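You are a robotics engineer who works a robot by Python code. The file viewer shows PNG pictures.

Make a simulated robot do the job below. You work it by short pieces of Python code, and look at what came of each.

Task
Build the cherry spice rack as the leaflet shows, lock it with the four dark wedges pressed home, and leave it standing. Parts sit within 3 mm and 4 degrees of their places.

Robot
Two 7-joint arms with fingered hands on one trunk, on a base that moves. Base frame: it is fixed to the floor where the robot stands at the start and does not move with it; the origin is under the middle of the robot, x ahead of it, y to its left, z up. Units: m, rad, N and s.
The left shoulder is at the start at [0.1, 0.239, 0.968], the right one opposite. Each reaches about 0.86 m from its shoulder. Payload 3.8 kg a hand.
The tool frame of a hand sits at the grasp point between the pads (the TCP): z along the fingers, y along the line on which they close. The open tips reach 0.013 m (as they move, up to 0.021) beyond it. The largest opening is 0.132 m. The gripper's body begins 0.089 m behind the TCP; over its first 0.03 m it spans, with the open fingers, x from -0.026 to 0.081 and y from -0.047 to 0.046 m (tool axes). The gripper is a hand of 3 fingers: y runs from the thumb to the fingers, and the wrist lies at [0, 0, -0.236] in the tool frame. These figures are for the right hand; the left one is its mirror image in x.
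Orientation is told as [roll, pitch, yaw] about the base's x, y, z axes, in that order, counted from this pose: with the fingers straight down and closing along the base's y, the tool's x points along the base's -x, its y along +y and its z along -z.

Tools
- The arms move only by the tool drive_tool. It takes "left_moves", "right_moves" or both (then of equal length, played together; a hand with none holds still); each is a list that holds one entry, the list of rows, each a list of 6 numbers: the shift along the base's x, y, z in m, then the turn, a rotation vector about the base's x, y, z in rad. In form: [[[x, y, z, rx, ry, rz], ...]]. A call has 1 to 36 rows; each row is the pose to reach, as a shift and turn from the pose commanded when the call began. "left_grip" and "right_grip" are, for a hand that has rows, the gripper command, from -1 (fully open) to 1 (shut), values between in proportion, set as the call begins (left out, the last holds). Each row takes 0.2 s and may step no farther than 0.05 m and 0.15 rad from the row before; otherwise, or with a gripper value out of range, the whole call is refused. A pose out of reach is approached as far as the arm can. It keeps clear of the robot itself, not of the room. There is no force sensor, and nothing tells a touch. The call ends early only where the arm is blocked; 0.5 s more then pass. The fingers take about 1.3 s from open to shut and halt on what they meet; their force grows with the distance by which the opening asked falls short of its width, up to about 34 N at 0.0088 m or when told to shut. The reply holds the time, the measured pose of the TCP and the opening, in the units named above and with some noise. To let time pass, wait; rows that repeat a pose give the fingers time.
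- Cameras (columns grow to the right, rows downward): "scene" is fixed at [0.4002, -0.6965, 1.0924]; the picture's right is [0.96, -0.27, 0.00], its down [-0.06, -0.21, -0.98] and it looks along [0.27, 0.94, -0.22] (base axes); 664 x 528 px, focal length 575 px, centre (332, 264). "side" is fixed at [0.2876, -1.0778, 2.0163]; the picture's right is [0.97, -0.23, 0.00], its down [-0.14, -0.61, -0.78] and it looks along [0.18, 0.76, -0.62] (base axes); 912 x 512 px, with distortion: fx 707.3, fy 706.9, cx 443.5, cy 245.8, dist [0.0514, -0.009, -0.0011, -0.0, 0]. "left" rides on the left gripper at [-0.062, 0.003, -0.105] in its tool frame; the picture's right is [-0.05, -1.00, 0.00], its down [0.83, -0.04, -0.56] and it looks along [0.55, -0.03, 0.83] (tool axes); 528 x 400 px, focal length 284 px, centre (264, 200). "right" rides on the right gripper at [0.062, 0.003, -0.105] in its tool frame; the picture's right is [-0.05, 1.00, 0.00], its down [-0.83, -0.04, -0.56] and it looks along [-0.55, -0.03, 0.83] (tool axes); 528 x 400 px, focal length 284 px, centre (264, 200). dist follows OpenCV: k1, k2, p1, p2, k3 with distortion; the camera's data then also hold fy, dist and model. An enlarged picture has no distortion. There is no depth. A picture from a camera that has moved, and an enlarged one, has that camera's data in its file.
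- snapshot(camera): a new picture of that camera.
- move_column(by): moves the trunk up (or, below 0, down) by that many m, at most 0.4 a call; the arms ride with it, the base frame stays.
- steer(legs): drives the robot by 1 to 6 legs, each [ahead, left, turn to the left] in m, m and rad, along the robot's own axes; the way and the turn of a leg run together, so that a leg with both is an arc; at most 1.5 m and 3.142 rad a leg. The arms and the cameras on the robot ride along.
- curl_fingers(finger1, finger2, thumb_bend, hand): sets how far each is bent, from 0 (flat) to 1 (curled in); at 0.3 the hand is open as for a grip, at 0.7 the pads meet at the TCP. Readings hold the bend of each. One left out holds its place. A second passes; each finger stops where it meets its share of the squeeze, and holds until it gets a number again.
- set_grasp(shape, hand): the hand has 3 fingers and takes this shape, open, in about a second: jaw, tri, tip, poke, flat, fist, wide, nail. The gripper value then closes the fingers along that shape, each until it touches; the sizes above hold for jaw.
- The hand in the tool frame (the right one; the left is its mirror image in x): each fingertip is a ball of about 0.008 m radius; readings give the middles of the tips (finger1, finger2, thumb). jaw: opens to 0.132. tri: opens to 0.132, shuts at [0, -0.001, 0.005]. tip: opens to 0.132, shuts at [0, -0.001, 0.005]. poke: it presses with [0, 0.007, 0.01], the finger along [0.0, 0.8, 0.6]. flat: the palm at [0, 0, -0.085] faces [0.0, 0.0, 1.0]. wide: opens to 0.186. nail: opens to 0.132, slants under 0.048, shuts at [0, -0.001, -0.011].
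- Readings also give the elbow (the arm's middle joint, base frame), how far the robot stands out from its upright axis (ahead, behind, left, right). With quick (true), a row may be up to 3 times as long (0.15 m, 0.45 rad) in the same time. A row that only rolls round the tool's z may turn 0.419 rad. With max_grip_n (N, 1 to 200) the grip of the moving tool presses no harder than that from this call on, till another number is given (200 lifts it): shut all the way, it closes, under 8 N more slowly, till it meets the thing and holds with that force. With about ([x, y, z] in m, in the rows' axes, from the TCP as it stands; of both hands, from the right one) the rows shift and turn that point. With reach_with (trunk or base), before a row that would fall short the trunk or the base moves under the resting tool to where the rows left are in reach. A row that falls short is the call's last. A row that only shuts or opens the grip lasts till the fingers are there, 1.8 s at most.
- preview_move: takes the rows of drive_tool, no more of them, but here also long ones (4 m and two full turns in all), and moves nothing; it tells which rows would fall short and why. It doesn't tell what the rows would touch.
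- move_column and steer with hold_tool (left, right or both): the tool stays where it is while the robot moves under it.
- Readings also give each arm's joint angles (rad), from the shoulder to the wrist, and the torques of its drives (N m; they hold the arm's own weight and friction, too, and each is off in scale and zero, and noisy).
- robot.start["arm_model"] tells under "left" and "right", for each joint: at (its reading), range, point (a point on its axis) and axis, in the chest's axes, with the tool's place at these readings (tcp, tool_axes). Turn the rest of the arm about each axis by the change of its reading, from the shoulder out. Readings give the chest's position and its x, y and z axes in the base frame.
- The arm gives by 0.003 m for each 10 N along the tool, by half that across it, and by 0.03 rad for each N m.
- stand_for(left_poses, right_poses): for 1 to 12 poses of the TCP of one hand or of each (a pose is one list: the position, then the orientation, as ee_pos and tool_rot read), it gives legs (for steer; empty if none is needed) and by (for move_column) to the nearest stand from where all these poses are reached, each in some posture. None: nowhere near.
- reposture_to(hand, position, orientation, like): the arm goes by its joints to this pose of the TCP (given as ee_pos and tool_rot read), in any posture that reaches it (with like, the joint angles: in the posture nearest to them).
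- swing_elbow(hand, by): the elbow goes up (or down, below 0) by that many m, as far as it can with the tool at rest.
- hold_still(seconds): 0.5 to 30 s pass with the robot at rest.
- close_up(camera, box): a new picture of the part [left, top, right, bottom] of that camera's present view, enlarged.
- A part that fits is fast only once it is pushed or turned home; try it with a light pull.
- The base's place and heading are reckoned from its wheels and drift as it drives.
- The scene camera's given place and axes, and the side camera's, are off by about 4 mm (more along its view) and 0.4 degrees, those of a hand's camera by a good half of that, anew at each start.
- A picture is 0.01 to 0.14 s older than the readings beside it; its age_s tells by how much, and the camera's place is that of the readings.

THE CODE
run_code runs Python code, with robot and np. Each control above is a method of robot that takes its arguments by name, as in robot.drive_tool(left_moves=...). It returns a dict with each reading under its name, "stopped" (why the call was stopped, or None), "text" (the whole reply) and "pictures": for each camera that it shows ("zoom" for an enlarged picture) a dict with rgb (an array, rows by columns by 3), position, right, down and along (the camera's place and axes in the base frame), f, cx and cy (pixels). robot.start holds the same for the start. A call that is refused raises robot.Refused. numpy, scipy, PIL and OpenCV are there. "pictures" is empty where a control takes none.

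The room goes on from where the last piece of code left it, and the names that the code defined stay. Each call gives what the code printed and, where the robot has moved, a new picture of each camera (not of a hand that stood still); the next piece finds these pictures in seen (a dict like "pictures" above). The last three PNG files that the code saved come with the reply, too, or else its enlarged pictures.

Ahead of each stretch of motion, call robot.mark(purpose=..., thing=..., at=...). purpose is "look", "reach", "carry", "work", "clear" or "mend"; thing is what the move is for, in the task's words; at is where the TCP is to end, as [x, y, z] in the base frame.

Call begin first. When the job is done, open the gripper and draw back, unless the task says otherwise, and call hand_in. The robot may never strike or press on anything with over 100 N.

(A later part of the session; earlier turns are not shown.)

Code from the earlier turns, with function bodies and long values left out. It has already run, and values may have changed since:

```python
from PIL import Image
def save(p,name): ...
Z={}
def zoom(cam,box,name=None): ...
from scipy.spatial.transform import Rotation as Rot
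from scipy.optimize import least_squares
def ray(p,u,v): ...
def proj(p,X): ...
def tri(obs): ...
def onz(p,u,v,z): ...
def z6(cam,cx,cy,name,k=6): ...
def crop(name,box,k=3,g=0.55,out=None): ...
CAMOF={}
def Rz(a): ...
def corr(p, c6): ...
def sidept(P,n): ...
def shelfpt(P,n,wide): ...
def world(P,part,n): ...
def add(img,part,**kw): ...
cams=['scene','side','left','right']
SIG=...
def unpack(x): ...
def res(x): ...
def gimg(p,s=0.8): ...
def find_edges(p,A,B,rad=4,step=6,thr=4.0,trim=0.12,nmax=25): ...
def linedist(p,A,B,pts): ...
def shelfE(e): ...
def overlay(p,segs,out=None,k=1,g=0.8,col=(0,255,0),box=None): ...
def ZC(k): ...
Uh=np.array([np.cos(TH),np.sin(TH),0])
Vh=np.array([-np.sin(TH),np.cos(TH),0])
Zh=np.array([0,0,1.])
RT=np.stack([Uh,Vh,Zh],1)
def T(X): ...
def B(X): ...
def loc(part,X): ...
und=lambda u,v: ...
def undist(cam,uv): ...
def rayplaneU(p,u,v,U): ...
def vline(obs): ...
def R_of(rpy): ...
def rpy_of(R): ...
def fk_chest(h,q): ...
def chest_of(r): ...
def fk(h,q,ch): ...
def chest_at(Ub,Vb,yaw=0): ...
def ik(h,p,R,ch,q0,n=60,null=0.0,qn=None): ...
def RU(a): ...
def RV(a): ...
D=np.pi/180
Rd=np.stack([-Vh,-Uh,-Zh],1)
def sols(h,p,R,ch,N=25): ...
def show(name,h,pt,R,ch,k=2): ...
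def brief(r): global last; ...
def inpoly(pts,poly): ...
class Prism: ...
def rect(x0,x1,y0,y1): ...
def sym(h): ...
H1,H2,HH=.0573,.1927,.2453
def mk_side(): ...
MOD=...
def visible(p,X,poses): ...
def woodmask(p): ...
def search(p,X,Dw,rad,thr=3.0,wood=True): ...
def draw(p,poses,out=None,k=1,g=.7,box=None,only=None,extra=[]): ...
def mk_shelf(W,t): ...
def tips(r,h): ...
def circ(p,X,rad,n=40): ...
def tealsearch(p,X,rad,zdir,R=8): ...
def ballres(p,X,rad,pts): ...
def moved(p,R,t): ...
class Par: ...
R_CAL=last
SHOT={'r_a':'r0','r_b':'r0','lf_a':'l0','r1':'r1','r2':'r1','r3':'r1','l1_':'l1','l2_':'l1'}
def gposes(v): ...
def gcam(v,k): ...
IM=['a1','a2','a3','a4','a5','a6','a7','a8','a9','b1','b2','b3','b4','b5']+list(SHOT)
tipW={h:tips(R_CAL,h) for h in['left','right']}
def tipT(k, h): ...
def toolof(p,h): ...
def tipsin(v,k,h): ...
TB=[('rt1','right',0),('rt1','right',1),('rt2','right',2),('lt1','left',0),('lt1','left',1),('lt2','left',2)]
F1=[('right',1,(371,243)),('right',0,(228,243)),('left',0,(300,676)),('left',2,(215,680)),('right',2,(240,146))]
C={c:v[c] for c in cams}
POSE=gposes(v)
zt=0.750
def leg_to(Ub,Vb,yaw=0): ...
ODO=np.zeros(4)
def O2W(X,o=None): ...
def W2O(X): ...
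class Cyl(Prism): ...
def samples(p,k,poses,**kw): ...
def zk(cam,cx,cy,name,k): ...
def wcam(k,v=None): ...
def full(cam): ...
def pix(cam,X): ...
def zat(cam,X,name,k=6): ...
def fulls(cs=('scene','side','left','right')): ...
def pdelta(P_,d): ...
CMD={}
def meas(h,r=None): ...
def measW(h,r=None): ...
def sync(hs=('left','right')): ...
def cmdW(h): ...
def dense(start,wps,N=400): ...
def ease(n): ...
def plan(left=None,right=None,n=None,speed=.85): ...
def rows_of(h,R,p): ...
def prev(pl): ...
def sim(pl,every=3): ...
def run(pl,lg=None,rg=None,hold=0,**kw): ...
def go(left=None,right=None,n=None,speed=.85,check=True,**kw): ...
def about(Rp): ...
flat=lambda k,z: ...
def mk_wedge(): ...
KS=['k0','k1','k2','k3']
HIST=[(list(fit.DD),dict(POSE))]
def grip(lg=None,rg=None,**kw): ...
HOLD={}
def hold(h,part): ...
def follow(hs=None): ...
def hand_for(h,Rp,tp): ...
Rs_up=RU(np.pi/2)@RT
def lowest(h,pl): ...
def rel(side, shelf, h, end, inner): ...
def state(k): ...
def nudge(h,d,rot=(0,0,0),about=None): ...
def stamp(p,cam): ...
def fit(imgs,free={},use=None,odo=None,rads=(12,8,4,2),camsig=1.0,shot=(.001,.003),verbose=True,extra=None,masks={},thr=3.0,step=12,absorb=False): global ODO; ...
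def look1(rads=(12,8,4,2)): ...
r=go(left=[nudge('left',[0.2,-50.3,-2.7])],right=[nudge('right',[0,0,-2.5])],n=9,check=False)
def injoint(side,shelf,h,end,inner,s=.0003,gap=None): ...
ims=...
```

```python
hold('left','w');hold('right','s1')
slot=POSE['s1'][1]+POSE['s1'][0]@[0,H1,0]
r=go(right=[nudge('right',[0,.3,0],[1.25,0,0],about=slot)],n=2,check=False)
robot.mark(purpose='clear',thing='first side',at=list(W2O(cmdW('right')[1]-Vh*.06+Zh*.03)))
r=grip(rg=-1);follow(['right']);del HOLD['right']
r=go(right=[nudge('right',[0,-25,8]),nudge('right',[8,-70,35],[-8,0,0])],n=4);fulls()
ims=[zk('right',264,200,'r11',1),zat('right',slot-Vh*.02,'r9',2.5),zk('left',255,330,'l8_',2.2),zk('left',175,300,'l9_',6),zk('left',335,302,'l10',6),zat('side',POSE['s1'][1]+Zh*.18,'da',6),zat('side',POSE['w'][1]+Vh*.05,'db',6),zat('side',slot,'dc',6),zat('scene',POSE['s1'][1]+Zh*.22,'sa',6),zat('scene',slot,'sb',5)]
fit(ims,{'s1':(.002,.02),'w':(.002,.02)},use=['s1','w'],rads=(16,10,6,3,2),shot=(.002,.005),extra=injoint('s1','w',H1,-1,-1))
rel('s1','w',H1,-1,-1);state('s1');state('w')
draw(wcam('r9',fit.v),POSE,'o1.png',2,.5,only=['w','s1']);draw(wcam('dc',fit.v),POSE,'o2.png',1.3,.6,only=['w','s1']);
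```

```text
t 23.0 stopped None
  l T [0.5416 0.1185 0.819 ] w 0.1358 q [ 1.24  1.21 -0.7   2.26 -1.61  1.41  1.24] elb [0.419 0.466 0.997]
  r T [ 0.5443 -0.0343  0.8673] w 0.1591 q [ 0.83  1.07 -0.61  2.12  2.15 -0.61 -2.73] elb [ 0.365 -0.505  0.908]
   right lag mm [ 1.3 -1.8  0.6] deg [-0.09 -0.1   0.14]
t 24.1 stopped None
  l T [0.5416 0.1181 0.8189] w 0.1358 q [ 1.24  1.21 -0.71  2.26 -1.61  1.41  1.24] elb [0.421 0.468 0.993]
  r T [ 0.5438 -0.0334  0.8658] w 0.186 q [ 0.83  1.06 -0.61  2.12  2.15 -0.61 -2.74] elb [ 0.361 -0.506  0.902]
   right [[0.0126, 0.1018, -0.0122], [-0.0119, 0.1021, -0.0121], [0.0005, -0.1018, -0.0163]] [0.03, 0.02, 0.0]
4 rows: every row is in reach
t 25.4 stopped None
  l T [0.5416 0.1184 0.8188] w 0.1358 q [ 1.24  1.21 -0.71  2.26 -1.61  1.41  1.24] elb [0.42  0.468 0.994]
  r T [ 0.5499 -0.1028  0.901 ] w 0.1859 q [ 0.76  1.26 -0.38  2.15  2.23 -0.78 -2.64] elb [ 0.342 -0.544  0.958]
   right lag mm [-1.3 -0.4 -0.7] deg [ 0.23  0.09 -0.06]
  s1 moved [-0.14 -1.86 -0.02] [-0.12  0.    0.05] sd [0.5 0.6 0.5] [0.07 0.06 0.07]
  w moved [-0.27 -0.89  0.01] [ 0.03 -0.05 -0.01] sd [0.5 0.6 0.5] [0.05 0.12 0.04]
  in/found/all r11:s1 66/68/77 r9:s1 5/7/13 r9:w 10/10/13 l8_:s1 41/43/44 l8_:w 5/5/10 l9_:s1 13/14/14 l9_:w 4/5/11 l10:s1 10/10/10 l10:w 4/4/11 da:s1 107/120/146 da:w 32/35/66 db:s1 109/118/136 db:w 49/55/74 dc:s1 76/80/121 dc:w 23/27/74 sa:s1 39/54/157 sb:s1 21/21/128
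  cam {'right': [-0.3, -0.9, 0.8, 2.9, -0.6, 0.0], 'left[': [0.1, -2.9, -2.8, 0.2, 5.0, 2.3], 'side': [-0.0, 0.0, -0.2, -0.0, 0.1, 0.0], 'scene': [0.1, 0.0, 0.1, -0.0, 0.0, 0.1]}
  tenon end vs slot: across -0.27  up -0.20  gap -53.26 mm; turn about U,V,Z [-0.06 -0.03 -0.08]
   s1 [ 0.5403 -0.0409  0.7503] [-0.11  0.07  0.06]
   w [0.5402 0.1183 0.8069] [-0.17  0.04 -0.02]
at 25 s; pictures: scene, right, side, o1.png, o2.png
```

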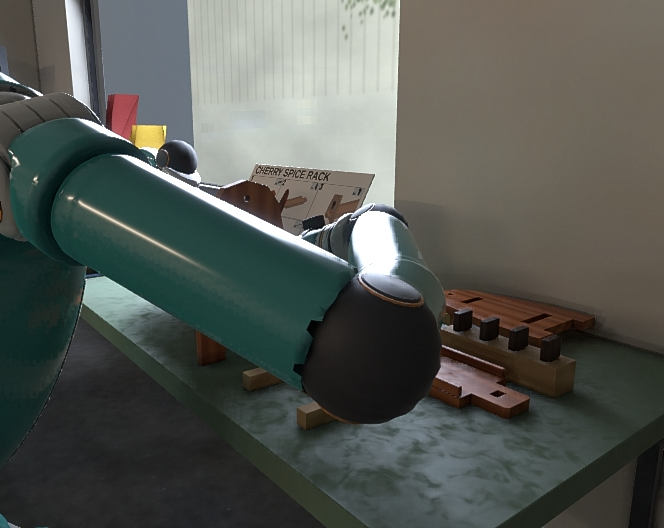

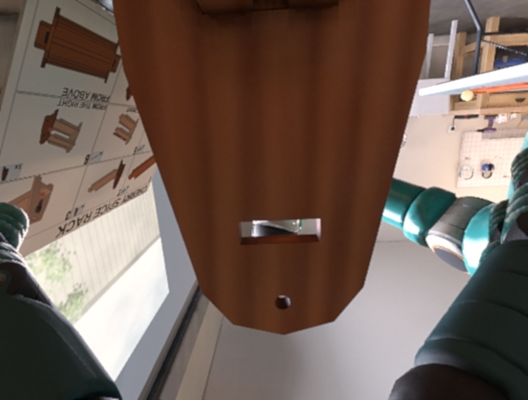

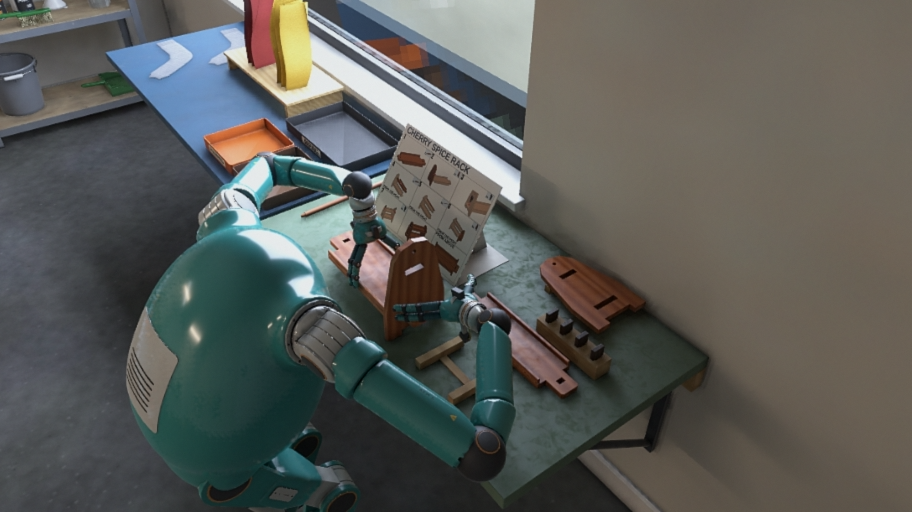

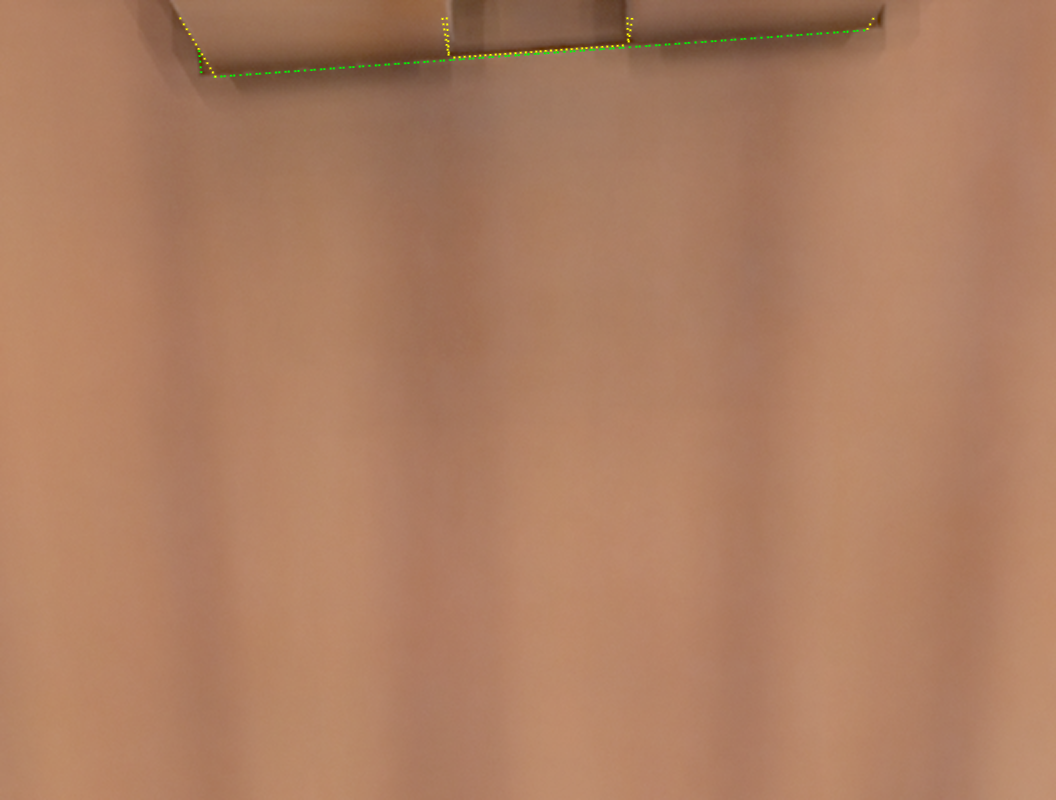

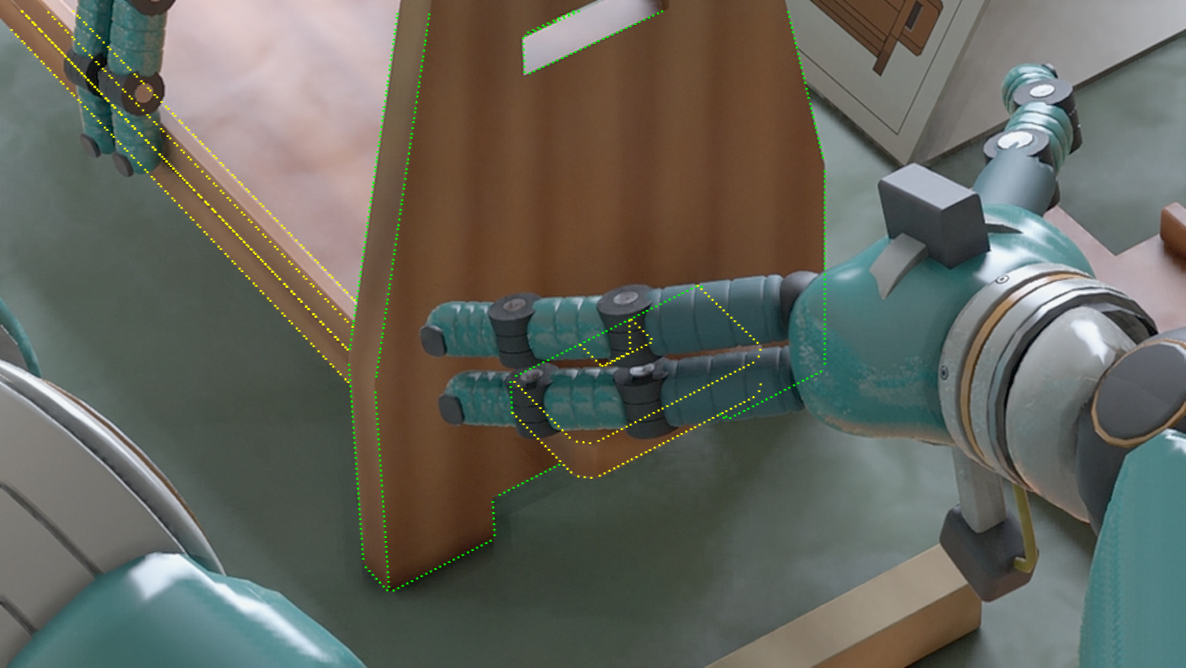

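```python
hold('left','w')
def Rzt(a): return Rz(a)
TILT=38*D
def wedge_hand(h,Rk,tk,tipf,tipt,out,tilt=TILT,off=.003,hz=.021):
    # out: +1 if the hand leans to the wedge's +y side, -1 to its -y side
    d=np.array(tipf)-np.array(tipt);d/=np.linalg.norm(d);z=np.array([0,0,1.]);z=z-d*(d@z);z/=np.linalg.norm(z)
    At=np.stack([d,z,np.cross(d,z)],1)
    zw=Rk@np.array([0,-out*np.sin(tilt),-np.cos(tilt)])
    camx=1 if h=='right' else -1
    for sg in(1,-1):
        dw=Rk[:,0]*sg;R=np.stack([dw,zw,np.cross(dw,zw)],1)@At.T
        if camx*out*(R[:,0]@Rk[:,1])>0:break
    return R,tk+Rk@[0,out*off,hz]-R@((np.array(tipf)+np.array(tipt))/2)
tf0,tt0=[-.012,.0235,.010],[0,-.0245,.009]
Rk,pk=wedge_hand('right',*POSE['k0'],tf0,tt0,-1)
print(T(Rk.T),T(pk))
robot.mark(purpose='reach',thing='first wedge',at=list(W2O(pk)))
pre=pk-Rk[:,2]*.045
R1,p1=cmdW('right')
pl=plan(right=[(RU(55*D)@Rd,B([.66,-.22,.915])),(Rk,pre)]);sim(pl)
if prev(pl):
    r=run(pl,rg=0.46);print(r['right_fingertips'],r['right_bend']);fulls()
```

```text
[[ 0.2269 -0.7648 -0.6029]
 [-0.9739 -0.1817 -0.1361]
 [-0.0055  0.6181 -0.7861]] [ 0.7982 -0.2716  0.8179]
   r 0 [ 0.75  1.23 -0.31  2.13  2.19 -0.86 -2.59] elb [ 0.34 -0.54  0.95] err 0.0000
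   r 3 [ 0.9   1.19 -0.19  1.79  2.12 -1.29 -2.58] elb [ 0.38 -0.53  0.96] err 0.0000
   r 6 [ 1.27  1.07 -0.35  1.26  1.9  -1.62 -2.88] elb [ 0.45 -0.48  0.98] err 0.0000
   r 9 [ 1.35  1.04 -0.48  1.01  1.76 -1.59 -3.  ] elb [ 0.47 -0.46  0.99] err 0.0576
10 rows: right hand would fall short: row 8, 9, 10 (row 8: joint 7 at its end (1 is at the shoulder); short by 0.007 m and 0.017 rad; another posture of the arm reaches the last pose; with reach_with the robot looks for a place from which the rows are in reach)
right fingertips at the last pose, as now bent (base frame): [[0.779, -0.036, 0.841], [0.767, -0.021, 0.856], [0.942, 0.081, 0.879]]
at 25 s; pictures: scene, side
```

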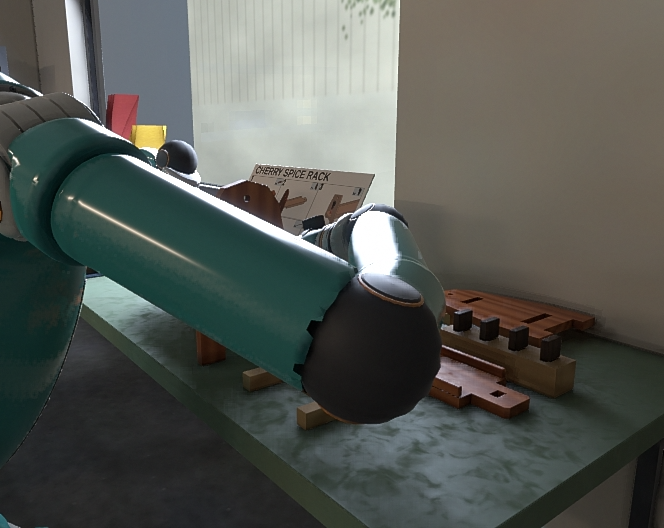

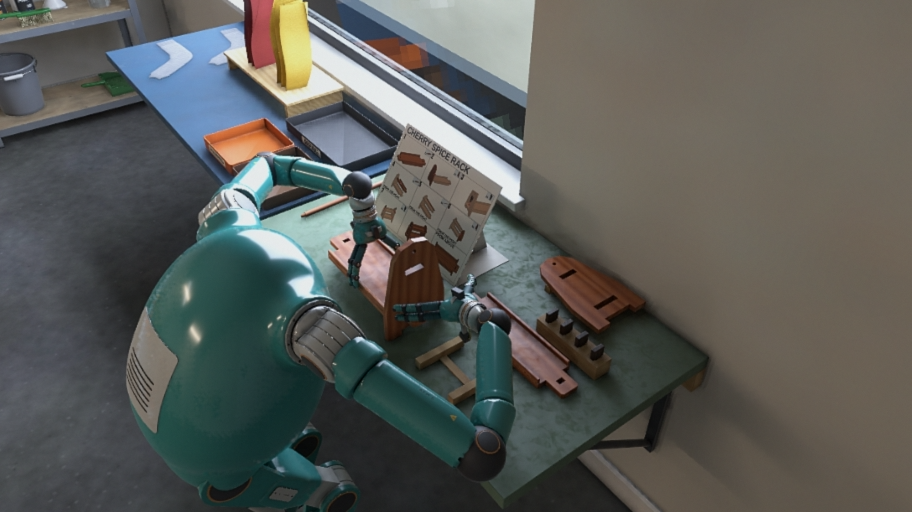

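```python
TILT=40*D
def wedge_hand(h,Rk,tk,tipf,tipt,out,tilt=TILT,off=.003,hz=.021):
    # the finger on the side of the rack's face pinches against the thumb
    tipf=np.array(tipf);tipt=np.array(tipt);d=tipf-tipt;d/=np.linalg.norm(d);z=np.array([0,0,1.]);z=z-d*(d@z);z/=np.linalg.norm(z)
    At=np.stack([d,z,np.cross(d,z)],1);zw=Rk@np.array([0,-out*np.sin(tilt),-np.cos(tilt)])
    for sg in(1,-1):
        dw=Rk[:,0]*sg;R=np.stack([dw,zw,np.cross(dw,zw)],1)@At.T
        if np.sign(tipf[0])*out*(R[:,0]@Rk[:,1])<0:break
    return R,tk+Rk@[0,out*off,hz]-R@((tipf+tipt)/2)
tf0,tt0=[.012,.0235,.010],[0,-.0245,.009]
POSE['k0']=(RT.copy(),POSE['k0'][1])
Rk,pk=wedge_hand('right',*POSE['k0'],tf0,tt0,-1);print(T(Rk.T),T(pk))
pre=pk-Rk[:,2]*.045
R1,p1=cmdW('right')
mid1=(RU(62*D)@Rd@Rz(35*D),B([.60,-.19,.935]));mid2=(RU(50*D)@Rd@Rz(110*D),B([.71,-.27,.92]))
pl=plan(right=[mid1,mid2,(Rk,pre)],speed=.95);sim(pl)
def handpts(h,w=.186):
    sx=1 if h=='right' else -1;y=w/2+.018
    return np.array([[x,yy,.013] for x in(-.022,.022) for yy in(-y,y)]+[[sx*.081,a,-.119] for a in(-.015,.015)]+[[sx*.069,a,-.1] for a in(-.015,.015)]+[[x,yy,-.089] for x in(-.028,.028) for yy in(-.047,.047)])
def extents(h,pl,w=.186,every=2):
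    for i,(R,p) in enumerate(zip(*pl[h])):
        X=T(O2W(handpts(h,w)@R.as_matrix().T+p))
        if i%every==0:print('   ',i,X.min(0).round(3),X.max(0).round(3))
extents('right',pl,.12,3);prev(pl)
```

```text
[[ 0.2425  0.74    0.6273]
 [ 0.9699 -0.1984 -0.1409]
 [ 0.0202  0.6427 -0.7659]] [ 0.7962 -0.2717  0.8175]
   r 0 [ 0.74  1.24 -0.32  2.15  2.19 -0.84 -2.55] elb [ 0.34 -0.54  0.95] err 0.0000
   r 3 [ 0.76  1.29 -0.17  2.01  2.25 -1.06 -2.16] elb [ 0.34 -0.55  0.97] err 0.0000
   r 6 [ 0.86  1.31 -0.19  1.84  2.24 -1.21 -1.78] elb [ 0.36 -0.54  0.99] err 0.0000
   r 9 [ 0.99  1.3  -0.27  1.67  2.2  -1.31 -1.41] elb [ 0.38 -0.54  1.  ] err 0.0000
   r 12 [ 1.15  1.27 -0.39  1.48  2.16 -1.43 -1.05] elb [ 0.41 -0.52  1.01] err 0.0000
   r 15 [ 1.28  1.23 -0.49  1.31  2.11 -1.5  -0.69] elb [ 0.43 -0.51  1.01] err 0.0000
   r 18 [ 1.37  1.19 -0.58  1.18  2.06 -1.5  -0.34] elb [ 0.45 -0.49  1.02] err 0.0000
   r 21 [ 1.45  1.12 -0.66  1.02  2.   -1.52  0.01] elb [ 0.47 -0.47  1.02] err 0.0000
   r 24 [ 1.53  1.04 -0.74  0.83  1.95 -1.56  0.3 ] elb [ 0.49 -0.45  1.02] err 0.0000
   r 25 [ 1.54  1.03 -0.75  0.8   1.94 -1.56  0.33] elb [ 0.5  -0.44  1.02] err 0.0000
    0 [ 0.474 -0.251  0.869] [ 0.632 -0.09   0.964]
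    3 [ 0.503 -0.311  0.878] [ 0.664 -0.135  1.009]
    6 [ 0.548 -0.343  0.865] [ 0.689 -0.16   1.025]
    9 [ 0.572 -0.357  0.856] [ 0.703 -0.182  1.025]
    12 [ 0.608 -0.362  0.853] [ 0.723 -0.201  1.018]
    15 [ 0.643 -0.378  0.848] [ 0.782 -0.214  1.034]
    18 [ 0.675 -0.385  0.845] [ 0.827 -0.235  1.036]
    21 [ 0.695 -0.381  0.842] [ 0.856 -0.262  1.022]
    24 [ 0.713 -0.386  0.823] [ 0.874 -0.263  0.999]
26 rows: right hand would fall short: row 24 (row 24: joint 7 at its end (1 is at the shoulder); short by 0.007 m and 3.281 rad; another posture of the arm reaches the last pose; with reach_with the robot looks for a place from which the rows are in reach)
right fingertips at the last pose, as now bent (base frame): [[0.953, 0.054, 0.854], [0.954, 0.035, 0.839], [0.756, 0.003, 0.878]]
at 25 s; pictures: scene, side
```

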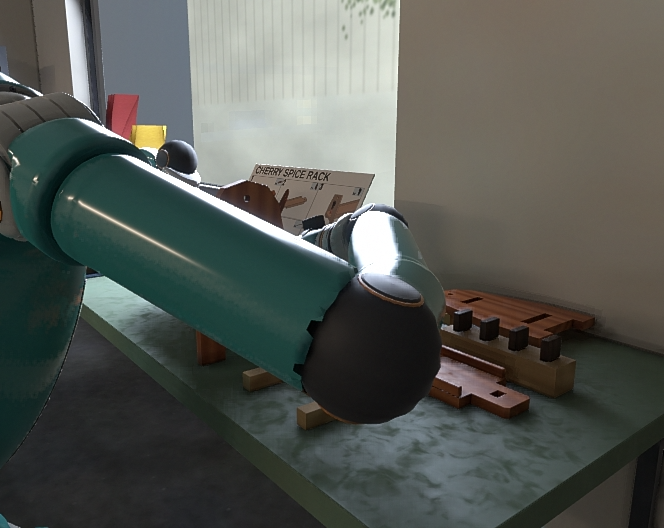

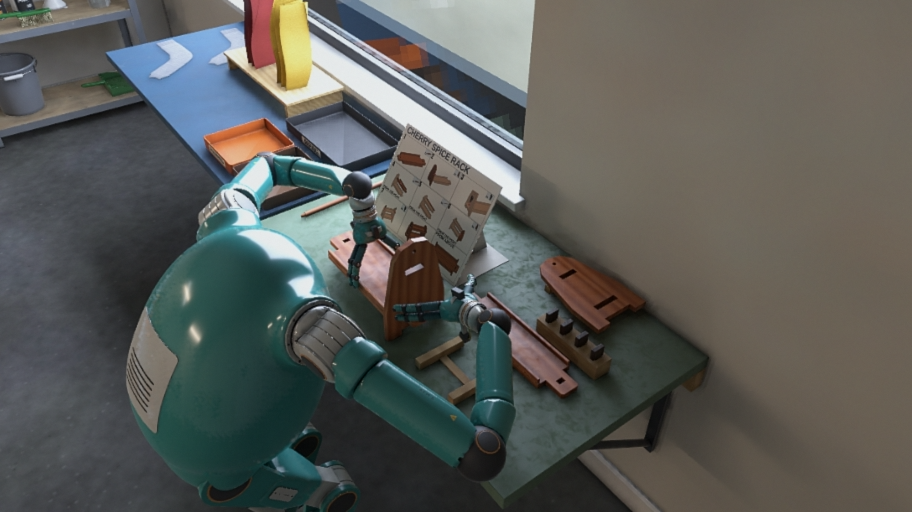

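```python
def rows_of(h,R,p):
    rv=(R*Rot.from_matrix(CMD[h][0]).inv()).as_rotvec();pv=np.zeros(3)
    for i in range(len(rv)):
        n=np.linalg.norm(rv[i])
        if n>1e-6:
            alt=rv[i]*(1-2*np.pi/n)
            if np.linalg.norm(alt-pv)<np.linalg.norm(rv[i]-pv):rv[i]=alt
        pv=rv[i]
    return np.hstack([p-CMD[h][1],rv])
pl=plan(right=[mid1,mid2,(Rk,pre)],speed=.88)
rw=rows_of('right',*pl['right']);print(np.linalg.norm(np.diff(rw[:,3:],axis=0),axis=1).max())
if prev(pl):
    r=run(pl,rg=0.46);print(r['right_fingertips'],r['right_bend']);fulls()
```

```text
0.13642040806042843
28 rows: every row is in reach
t 31.5 stopped None
  l T [0.5417 0.1183 0.819 ] w 0.1357 q [ 1.24  1.21 -0.7   2.26 -1.61  1.41  1.24] elb [0.421 0.469 0.996]
  r T [ 0.7974 -0.2995  0.8511] w 0.0491 q [ 1.68  1.09 -1.14  0.78  2.25 -1.46  0.25] elb [ 0.496 -0.445  1.053]
   right lag mm [-0.6 -0.8  0. ] deg [ 0.25 -0.12  0.07]
[[0.012, 0.0324, 0.0063], [-0.0116, 0.0335, 0.0044], [-0.0005, -0.0341, 0.0039]] [0.55, 0.55, 0.55]
at 32 s; pictures: scene, right, side
```

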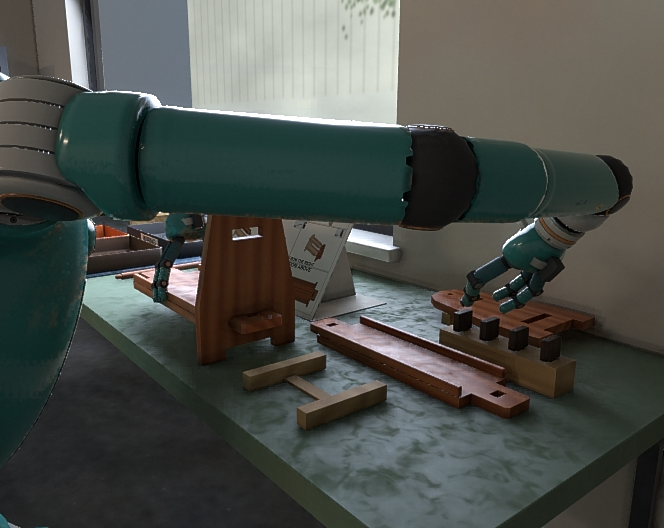

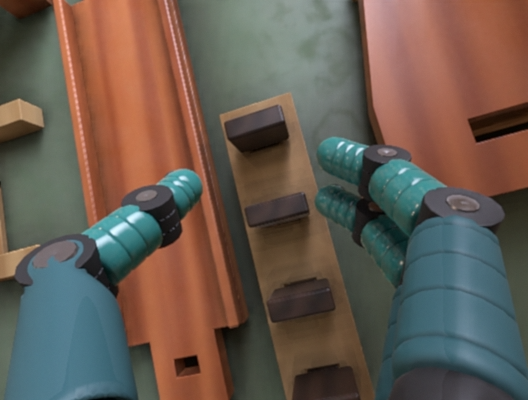

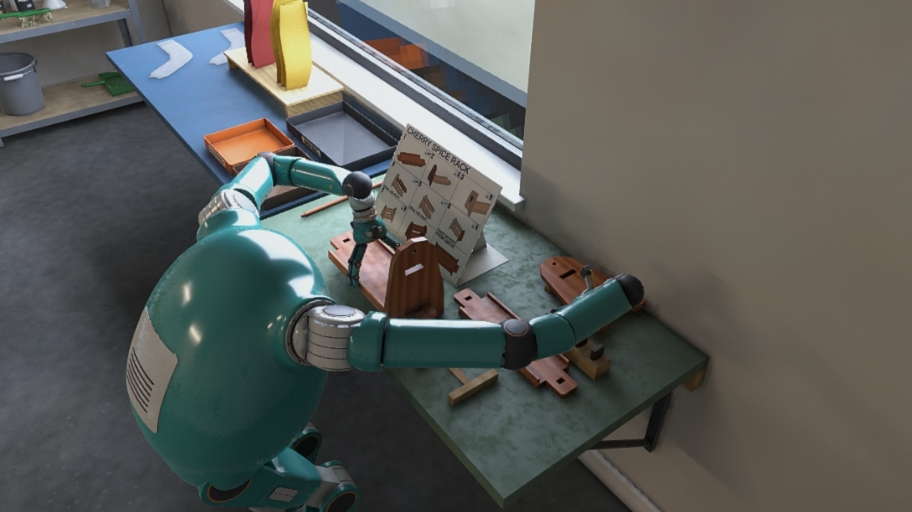

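```python
ims=[zat('scene',slot-Vh*.02,'sb',6),zat('scene',slot+Zh*.08,'sa',3.5),zat('side',POSE['s1'][1]+Zh*.18,'da',6),zat('side',POSE['w'][1]+Vh*.05,'db',6),zk('left',255,330,'l8_',2.2),zk('left',175,300,'l9_',6),zk('left',335,302,'l10',6)]
fit(ims,{'s1':(.002,.02),'w':(.002,.02)},use=['s1','w'],rads=(8,4,2),shot=(.002,.005),extra=injoint('s1','w',H1,-1,-1))
rel('s1','w',H1,-1,-1);state('s1');state('w')
Image.fromarray(np.vstack([draw(wcam('sb',fit.v),POSE,None,3,.5,only=['w','s1'],box=[160,190,500,350]),crop('sb',[160,190,500,350],3,.5)])).save('o1.png')
ims=[zk('right',264,200,'r11',1),zk('right',265,165,'r9',2.6),zk('right',190,330,'r10',2.6),zk('right',440,110,'r12',2.6),zk('scene',478,318,'q4',6),zk('scene',535,345,'q5',6)]
fit(ims,{k:[.001,.001,.0005,.02,.02,.02] for k in KS},use=KS+['n','s2'],rads=(10,6,3,2),shot=(.002,.005))
for k in KS:state(k)
def balls(p,h,rads=(.008,.008,.009)):
    sg=[]
    for X,rad in zip(O2W(tips(last,h)),rads):
        c=circ(p,X,rad)[0];sg+=[(c[i],c[i-1],(255,0,0)) for i in range(len(c))]
    return sg
draw(wcam('r9',fit.v),POSE,'o2.png',2,.6,only=KS,extra=balls(wcam('r9',fit.v),'right'));draw(wcam('q4',fit.v),POSE,'o3.png',1.6,.5,only=KS,extra=balls(wcam('q4',fit.v),'right'));
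```

```text
s1 moved [-0.09 -0.11 -0.06] [ 0.01 -0.   -0.03] sd [0.5 0.6 0.5] [0.06 0.05 0.07]
  w moved [ 0.03 -0.36 -0.  ] [ 0.04 -0.06  0.02] sd [0.5 0.6 0.5] [0.04 0.08 0.04]
  in/found/all sb:s1 76/81/99 sb:w 47/54/63 sa:s1 93/93/138 sa:w 47/51/83 da:s1 114/126/146 da:w 41/42/67 db:s1 107/118/136 db:w 50/55/74 l8_:s1 40/42/44 l8_:w 5/5/10 l9_:s1 13/14/14 l9_:w 3/3/10 l10:s1 9/9/9 l10:w 5/5/10
  cam {'scene': [0.1, 0.0, 0.1, -0.1, -0.1, -0.2], 'side': [0.0, 0.1, -0.2, -0.1, 0.1, 0.3], 'left[': [0.2, -2.8, -2.6, 0.5, 4.4, 2.9]}
  tenon end vs slot: across -0.06  up -0.27  gap -53.51 mm; turn about U,V,Z [-0.03 -0.08 -0.03]
   s1 [ 0.5402 -0.041   0.7502] [-0.11  0.07  0.03]
   w [0.5402 0.1179 0.8069] [-0.14 -0.02 -0.  ]
  k0 moved [ 0.95  0.74 -0.36] [-2.29  0.13  0.75] sd [0.2 0.2 0.1] [0.4  0.4  0.43]
  k1 moved [ 0.32  0.86 -0.14] [0.55 0.23 1.32] sd [0.2 0.1 0.1] [0.23 0.29 0.3 ]
  k2 moved [ 0.54  0.36 -0.61] [-0.51 -0.4   1.84] sd [0.2 0.2 0.1] [0.41 0.41 0.3 ]
  k3 moved [0.25 0.28 0.05] [-0.45  0.37  1.73] sd [0.5 0.3 0.2] [0.45 0.45 0.31]
  in/found/all r11:k0 5/11/15 r11:k1 11/13/15 r11:k2 8/11/20 r11:k3 2/3/8 r11:n 37/45/50 r11:s2 34/36/60 r9:k0 16/20/48 r9:k1 26/41/45 r9:n 12/24/24 r10:k2 6/8/16 r10:n 52/80/92 r12:s2 62/62/85 q4:k0 26/39/52 q4:k1 21/33/54 q4:k2 21/34/54 q4:s2 67/71/97 q5:k1 20/23/44 q5:k2 19/32/54 q5:k3 33/43/60 q5:n 11/14/15 q5:s2 105/106/123
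  cam {'right': [0.3, -1.2, -0.2, 5.1, 1.2, -3.2], 'scene': [-0.4, -0.4, -0.2, -0.2, 0.2, 0.3]}
   k0 [ 0.7983 -0.2573  0.7927] [-2.29  0.13  0.75]
   k1 [ 0.7976 -0.3073  0.7925] [0.54 0.38 0.43]
   k2 [ 0.7978 -0.3577  0.7922] [-0.71 -0.15  0.83]
   k3 [ 0.7976 -0.4079  0.7931] [-1.28  0.48  1.16]
at 32 s; pictures: o1.png, o2.png, o3.png
```

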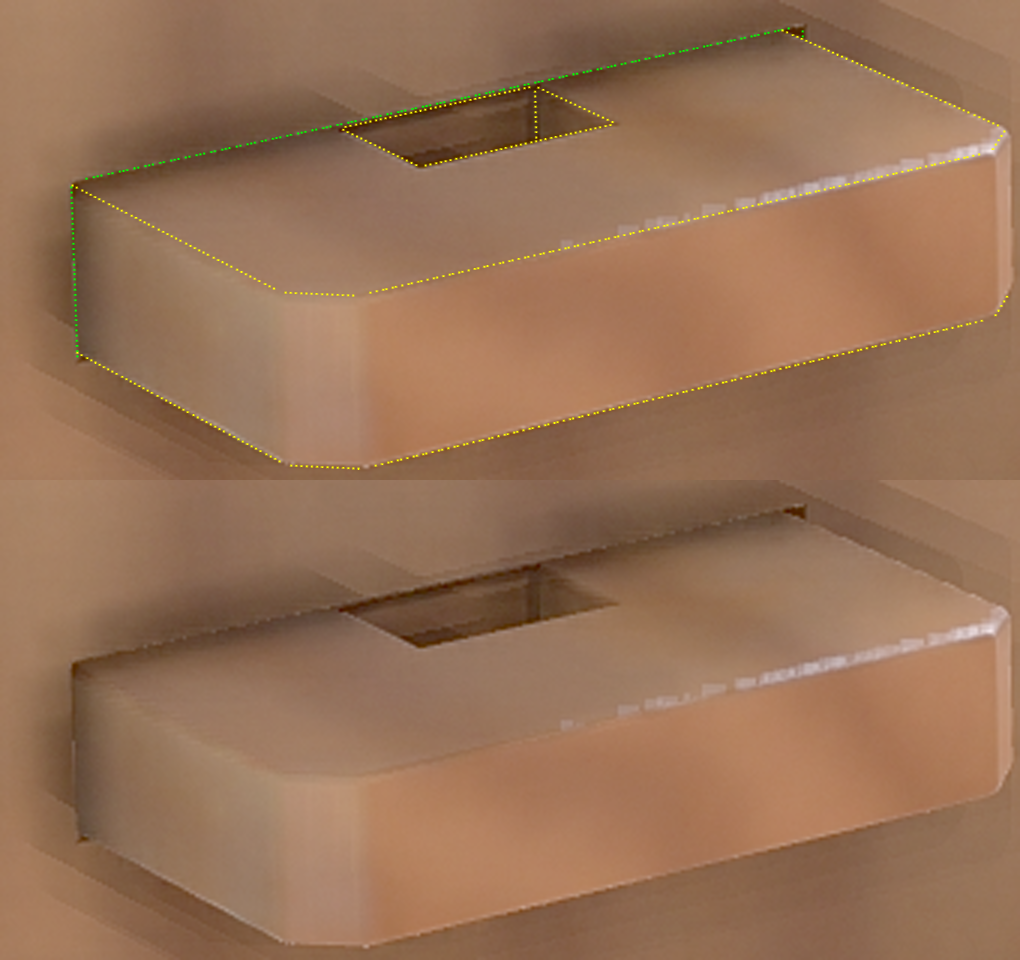

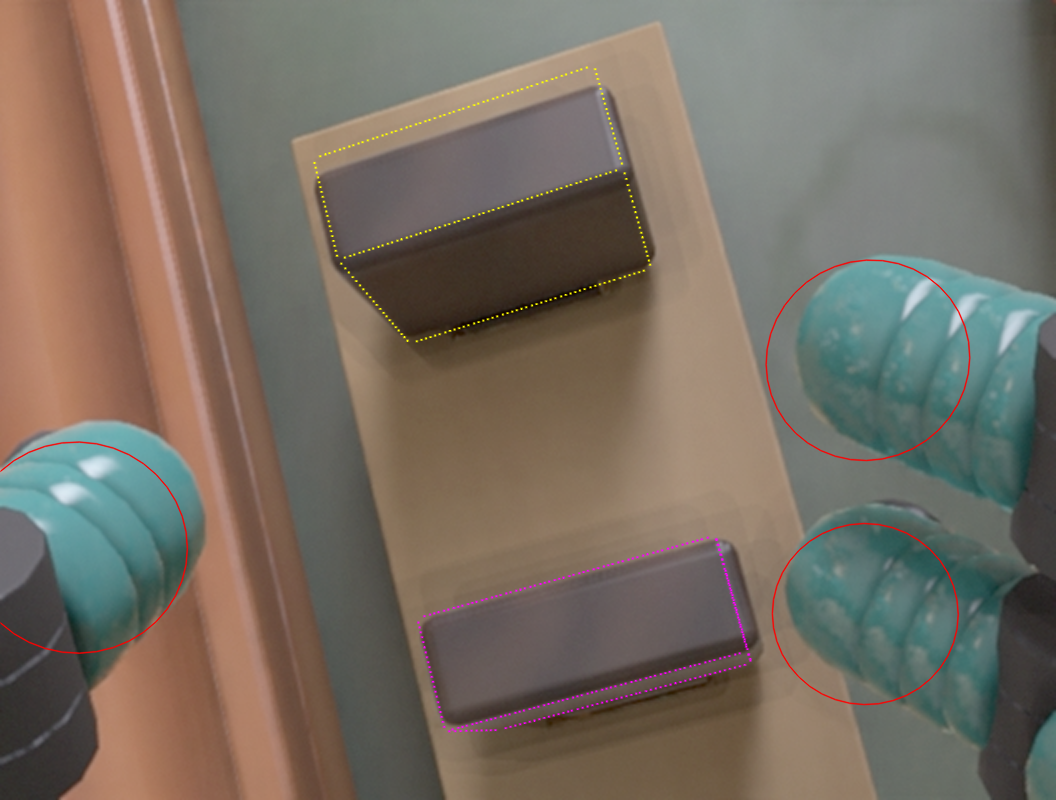

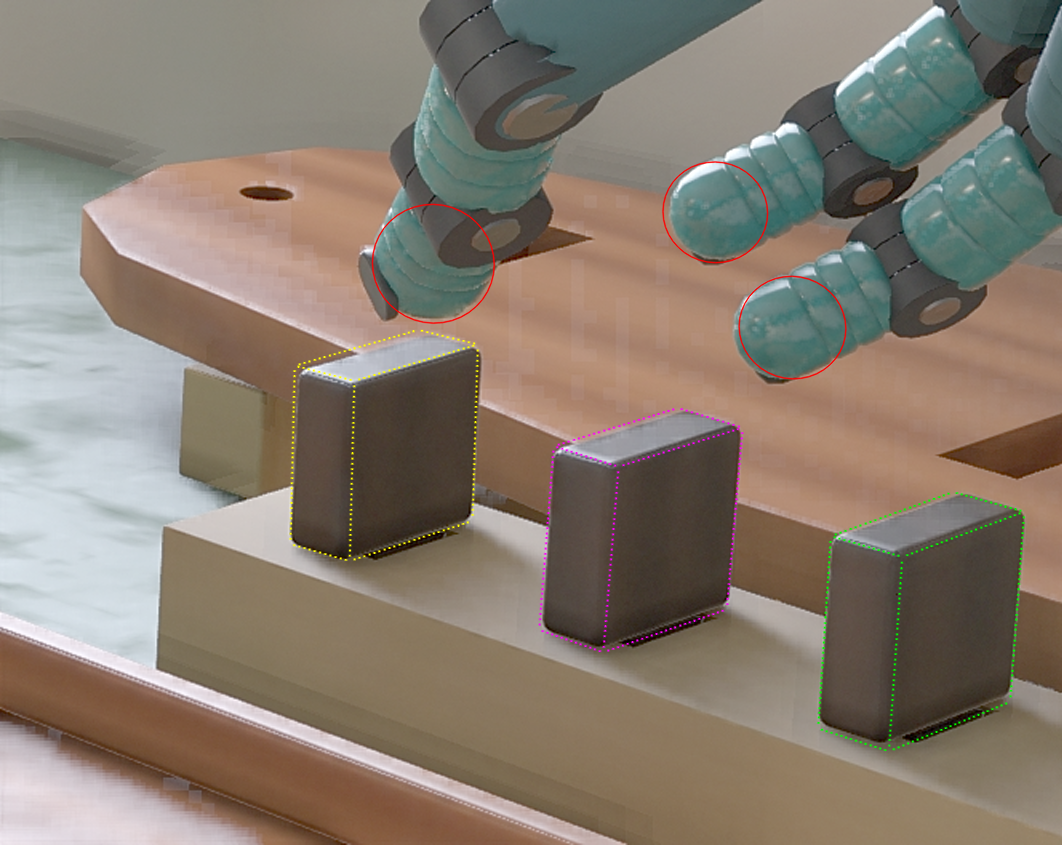

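```python
class RBox(Prism):
    def __init__(s,hx,hy,z0,z1,r):
        super().__init__([rect(-hx+r*.6,hx-r*.6,-hy+r*.6,hy-r*.6)],z0+r*.6,z1-r*.6);s.c=np.array([0,0,(z0+z1)/2]);s.h=np.array([hx,hy,(z1-z0)/2])-r;s.r=r
    def edges(s):
        E=[];o=s.o-s.c
        for k in range(3):
            i,j=(k+1)%3,(k+2)%3
            for a in(-1,1):
                for b in(-1,1):
                    m=np.zeros(3);m[i]=a*s.h[i];m[j]=b*s.h[j];w=o-m;w[k]=0;n=np.zeros(3);n[i],n[j]=-w[j],w[i];n/=np.linalg.norm(n)
                    for sg in(1,-1):
                        if sg*n[i]*a>=0 and sg*n[j]*b>=0:
                            e=np.zeros(3);e[k]=s.h[k];E.append((s.c+m+sg*n*s.r-e,s.c+m+sg*n*s.r+e))
        return E
WH=dict(w=.016,t=.006,h=.030,r=.0015)
def mk_wedge(): return [RBox(WH['w'],WH['t'],0,WH['h'],WH['r'])]
for k in KS:MOD[k]=mk_wedge();POSE[k]=(RT.copy(),B([.7978,-.2577-.05*int(k[1]),.7925]))
POSE['blk']=(RT.copy(),B([.7978,-.3327,zt]))
# stamp the early pictures
for k in IM+['rt1','rt2','lt1','lt2','f1']:
    Z[k]['cam']=CAMOF[k];Z[k]['odo']=np.zeros(4)
    if CAMOF[k] in('left','right'):Z[k]['shot']='e'+SHOT.get(k,CAMOF[k][0]+'1')
GP={k:HIST[0][1][k] for k in['s1','s2','w','n']};GP.update({k:POSE[k] for k in KS+['blk']})
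Z['g1']=Z['r11'];Z['g2']=Z['r9'];Z['g3']=Z['r10'];Z['g4']=Z['r12'];R_K=last
GI={k:['s1','s2','w','n'] for k in IM+['r4','r5','r6','l3_','l4_','r7','r8','l5_','l6_','l7_']}
GI.update({k:['s2','n']+KS for k in['g1','g2','g3','g4','q4','q5','q6','q7']});GI['a6']=['s2','n']+KS
GI['q6']=KS
pa=Par()
for c in cams:pa.add(c,C[c],np.array(SIG[c]))
for k in GI:
    if 'shot' in Z[k] and Z[k]['shot'] not in pa.ix:pa.add(Z[k]['shot'],np.zeros(6),np.array([.0005]*3+[.0015]*3))
for k in['s1','s2','w','n']:pa.add(k,np.zeros(3),.01)
for k in KS:pa.add(k,np.zeros(6),np.array([.002,.002,.002,.015,.015,.015]))
pa.add('z',np.zeros(2),.001);pa.add('O',ODO*[1,1,1,0],np.array([.01,.01,.02,.0003]));pa.add('rad',[.008,.009],.0004,[.008,.009]);pa.add('tipl',np.zeros(3),.0006);pa.add('tipr',np.zeros(3),.0006);pa.add('tipk',np.zeros(3),.0006)
def gposes(v):
    o={k:pdelta(GP[k],np.r_[v[k][:2],v['z'][0]+(v['z'][1] if k[0]=='s' else 0),0,0,v[k][2]]) for k in['s1','s2','w','n']}
    o.update({k:pdelta(GP[k],v[k]) for k in KS});o['blk']=GP['blk'];return o
def gcam(v,k,shot=True):
    p=Z[k];q=corr(p,v[p['cam']])
    if 'shot' in p and shot:
        q=corr(q,v[p['shot']])
        if p['shot'][0]!='e':o=v['O'];q=moved(q,Rz(o[2]),o[[0,1,3]])
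    return q
def tl(k,h,r):R,t=toolof(Z[k],h);return np.array(r[h+'_fingertips'])@R.T+t,R[:,2]
TB2=[(k,h,i,R_CAL) for k,h,i in TB]+[('g2','right',i,R_K) for i in range(3)]
x=np.array(pa.x)
for it,(rad,RR) in enumerate([(8,30),(4,20),(2,14)]):
    v=pa.get(x);ps=gposes(v);DD=[];BB=[]
    for k,parts in GI.items():
        p=gcam(v,k)
        for part in parts:
            X,Dl,_=samples(p,part,{a:b for a,b in ps.items() if a in parts+['blk']},step=14,maxn=5)
            if len(X)==0:continue
            R,t=ps[part];m,n,ok=search(p,X@R.T+t,Dl@R.T,rad,wood=part[0]!='k')
            if ok.sum()>3:DD.append((k,part,X[ok],m[ok],n[ok]))
    for k,h,i,r_ in TB2:
        X,zd=tl(k,h,r_);p=gcam(v,k,False)
        if k=='g2':zd=zd*.7+np.cross(zd,toolof(Z[k],h)[0][:,0])*(-.7 if i<2 else .4)
        pts=tealsearch(p,X[i],v['rad'][i//2],zd,RR)
        if len(pts)>3:BB.append((k,X[i],i,pts))
    for i in range(3):
        zd=meas('right',R_K)[0]@[0,-.7 if i<2 else .4,.7];X=tips(R_K,'right')[i];pts=tealsearch(gcam(v,'q4'),O2W(X,v['O']),v['rad'][i//2],zd,10)
        if len(pts)>3:BB.append(('q4',X,i,pts))
    def f(x):
        v=pa.get(x);ps=gposes(v);cc={k:gcam(v,k) for k in list(GI)+['f1']}
        r=np.concatenate([((proj(cc[k],X@ps[part][0].T+ps[part][1])-m)*n).sum(1) for k,part,X,m,n in DD]);r=np.sign(r)*np.sqrt(np.log1p((r/.7)**2))*.7
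        r2=[ballres(gcam(v,k,False),X,v['rad'][i//2],pts)/10 if k!='q4' else ballres(cc[k],O2W(X,v['O'])+v['tipk'],v['rad'][i//2],pts)/4 for k,X,i,pts in BB]
        r3=[(proj(cc['f1'],tipW[h][i]+v['tip'+h[0]])[0]-(np.array(uv)/2+[200,150]))/1.0 for h,i,uv in F1]
        return np.r_[r,np.concatenate(r2),np.concatenate(r3),(x-pa.mu)/pa.sig]
    so=least_squares(f,x,x_scale=1e-3,max_nfev=10);x=so.x;print(so.cost,sum(len(d[2]) for d in DD),[(b[0],b[2],len(b[3])) for b in BB])
v=pa.get(x);[print(k,(a*1e3).round(1)) for k,a in v.items()];VG=v
sg=[]
for X,rad in zip(tl('g2','right',R_K)[0],(.008,.008,.009)):
    c=circ(gcam(v,'g2',False),X,rad)[0];sg+=[(c[i],c[i-1]) for i in range(len(c))]
im=overlay(gcam(v,'g2',False),sg,None,1,1);p=dict(gcam(v,'g2'));p['rgb']=im;draw(p,gposes(v),'o2.png',2,.6,only=KS);draw(gcam(v,'q4'),gposes(v),'o3.png',2,.5,only=KS,box=[130,170,664,500]);
```

```text
574.4147301604053 3091 [('rt1', 0, 30), ('rt1', 1, 22), ('rt2', 2, 29), ('lt1', 0, 5), ('lt1', 1, 24), ('lt2', 2, 26), ('g2', 0, 29), ('g2', 1, 24), ('g2', 2, 28), ('q4', 0, 29), ('q4', 1, 27), ('q4', 2, 17)]
390.14379277009647 3082 [('rt1', 0, 30), ('rt1', 1, 21), ('rt2', 2, 29), ('lt1', 0, 5), ('lt1', 1, 25), ('lt2', 2, 26), ('g2', 0, 29), ('g2', 1, 20), ('g2', 2, 25), ('q4', 0, 29), ('q4', 1, 28), ('q4', 2, 29)]
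323.7524728196487 3027 [('rt1', 0, 24), ('rt1', 1, 20), ('rt2', 2, 29), ('lt1', 0, 8), ('lt1', 1, 23), ('lt2', 2, 25), ('g2', 0, 29), ('g2', 1, 28), ('g2', 2, 29), ('q4', 0, 29), ('q4', 1, 29), ('q4', 2, 29)]
scene [ 5.2 -0.7  1.5 -3.6 -2.1 -6.4]
side [ 0.3 -0.5 -0.2 -0.5  4.7  4.3]
left [-0.6  0.4 -3.4  3.8  1.8 -4. ]
right [ 2.5 -1.4 -0.2  4.  -0.7  7.2]
er0 [-0.   0.4  0.2 -1.7  0.2 -0.3]
el0 [-0.  -0.1 -0.3  0.6  0.  -0.9]
er1 [-0.3  0.3  0.6  0.8 -1.8  1.3]
el1 [-0.3  0.1 -0.1 -0.3 -1.3 -0.9]
right[0.4262 0.1553 1.2654] [-0.2 -0.1 -0.4 -0.4 -0.7 -1. ]
left[0.3595 0.5393 1.188 ] [-0.  -0.1 -0.1  0.7 -0.5  1. ]
right[ 0.5927 -0.0413  0.9596] [-0.2 -0.3  0.1  1.3 -0.1  1.2]
left[0.3108 0.5731 0.9148] [-0.3 -0.2 -0.2 -0.1  0.8  0.9]
right[0.8755 0.0178 0.9693] [ 0.  -0.6 -0.2  1.3  1.  -0.1]
right[0.4261 0.1551 1.2657] [-0.2  0.2 -0.1 -0.6 -0.5 -0.5]
s1 [-0.4 -0.6 -0. ]
s2 [-0.7 -0.6 -0.2]
w [-0.3 -0.6  0.1]
n [-0.5 -0.6 -0.2]
k0 [  0.    0.   -0.2  14.4 -15.9 -11.5]
k1 [  0.8   0.3  -0.6  13.2 -17.8 -20.8]
k2 [  0.7   0.3  -0.6  11.4 -12.6 -17.4]
k3 [  0.7   0.1  -0.5   4.9 -12.1  -8.9]
z [-0.2  0. ]
O [-1.8  0.4 -2.7  0.2]
rad [7.6 8.7]
tipl [-1.  -0.1 -0.1]
tipr [-1.   0.  -0.3]
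tipk [ 0.2 -0.2 -0.1]
at 32 s; pictures: o2.png, o3.png
```

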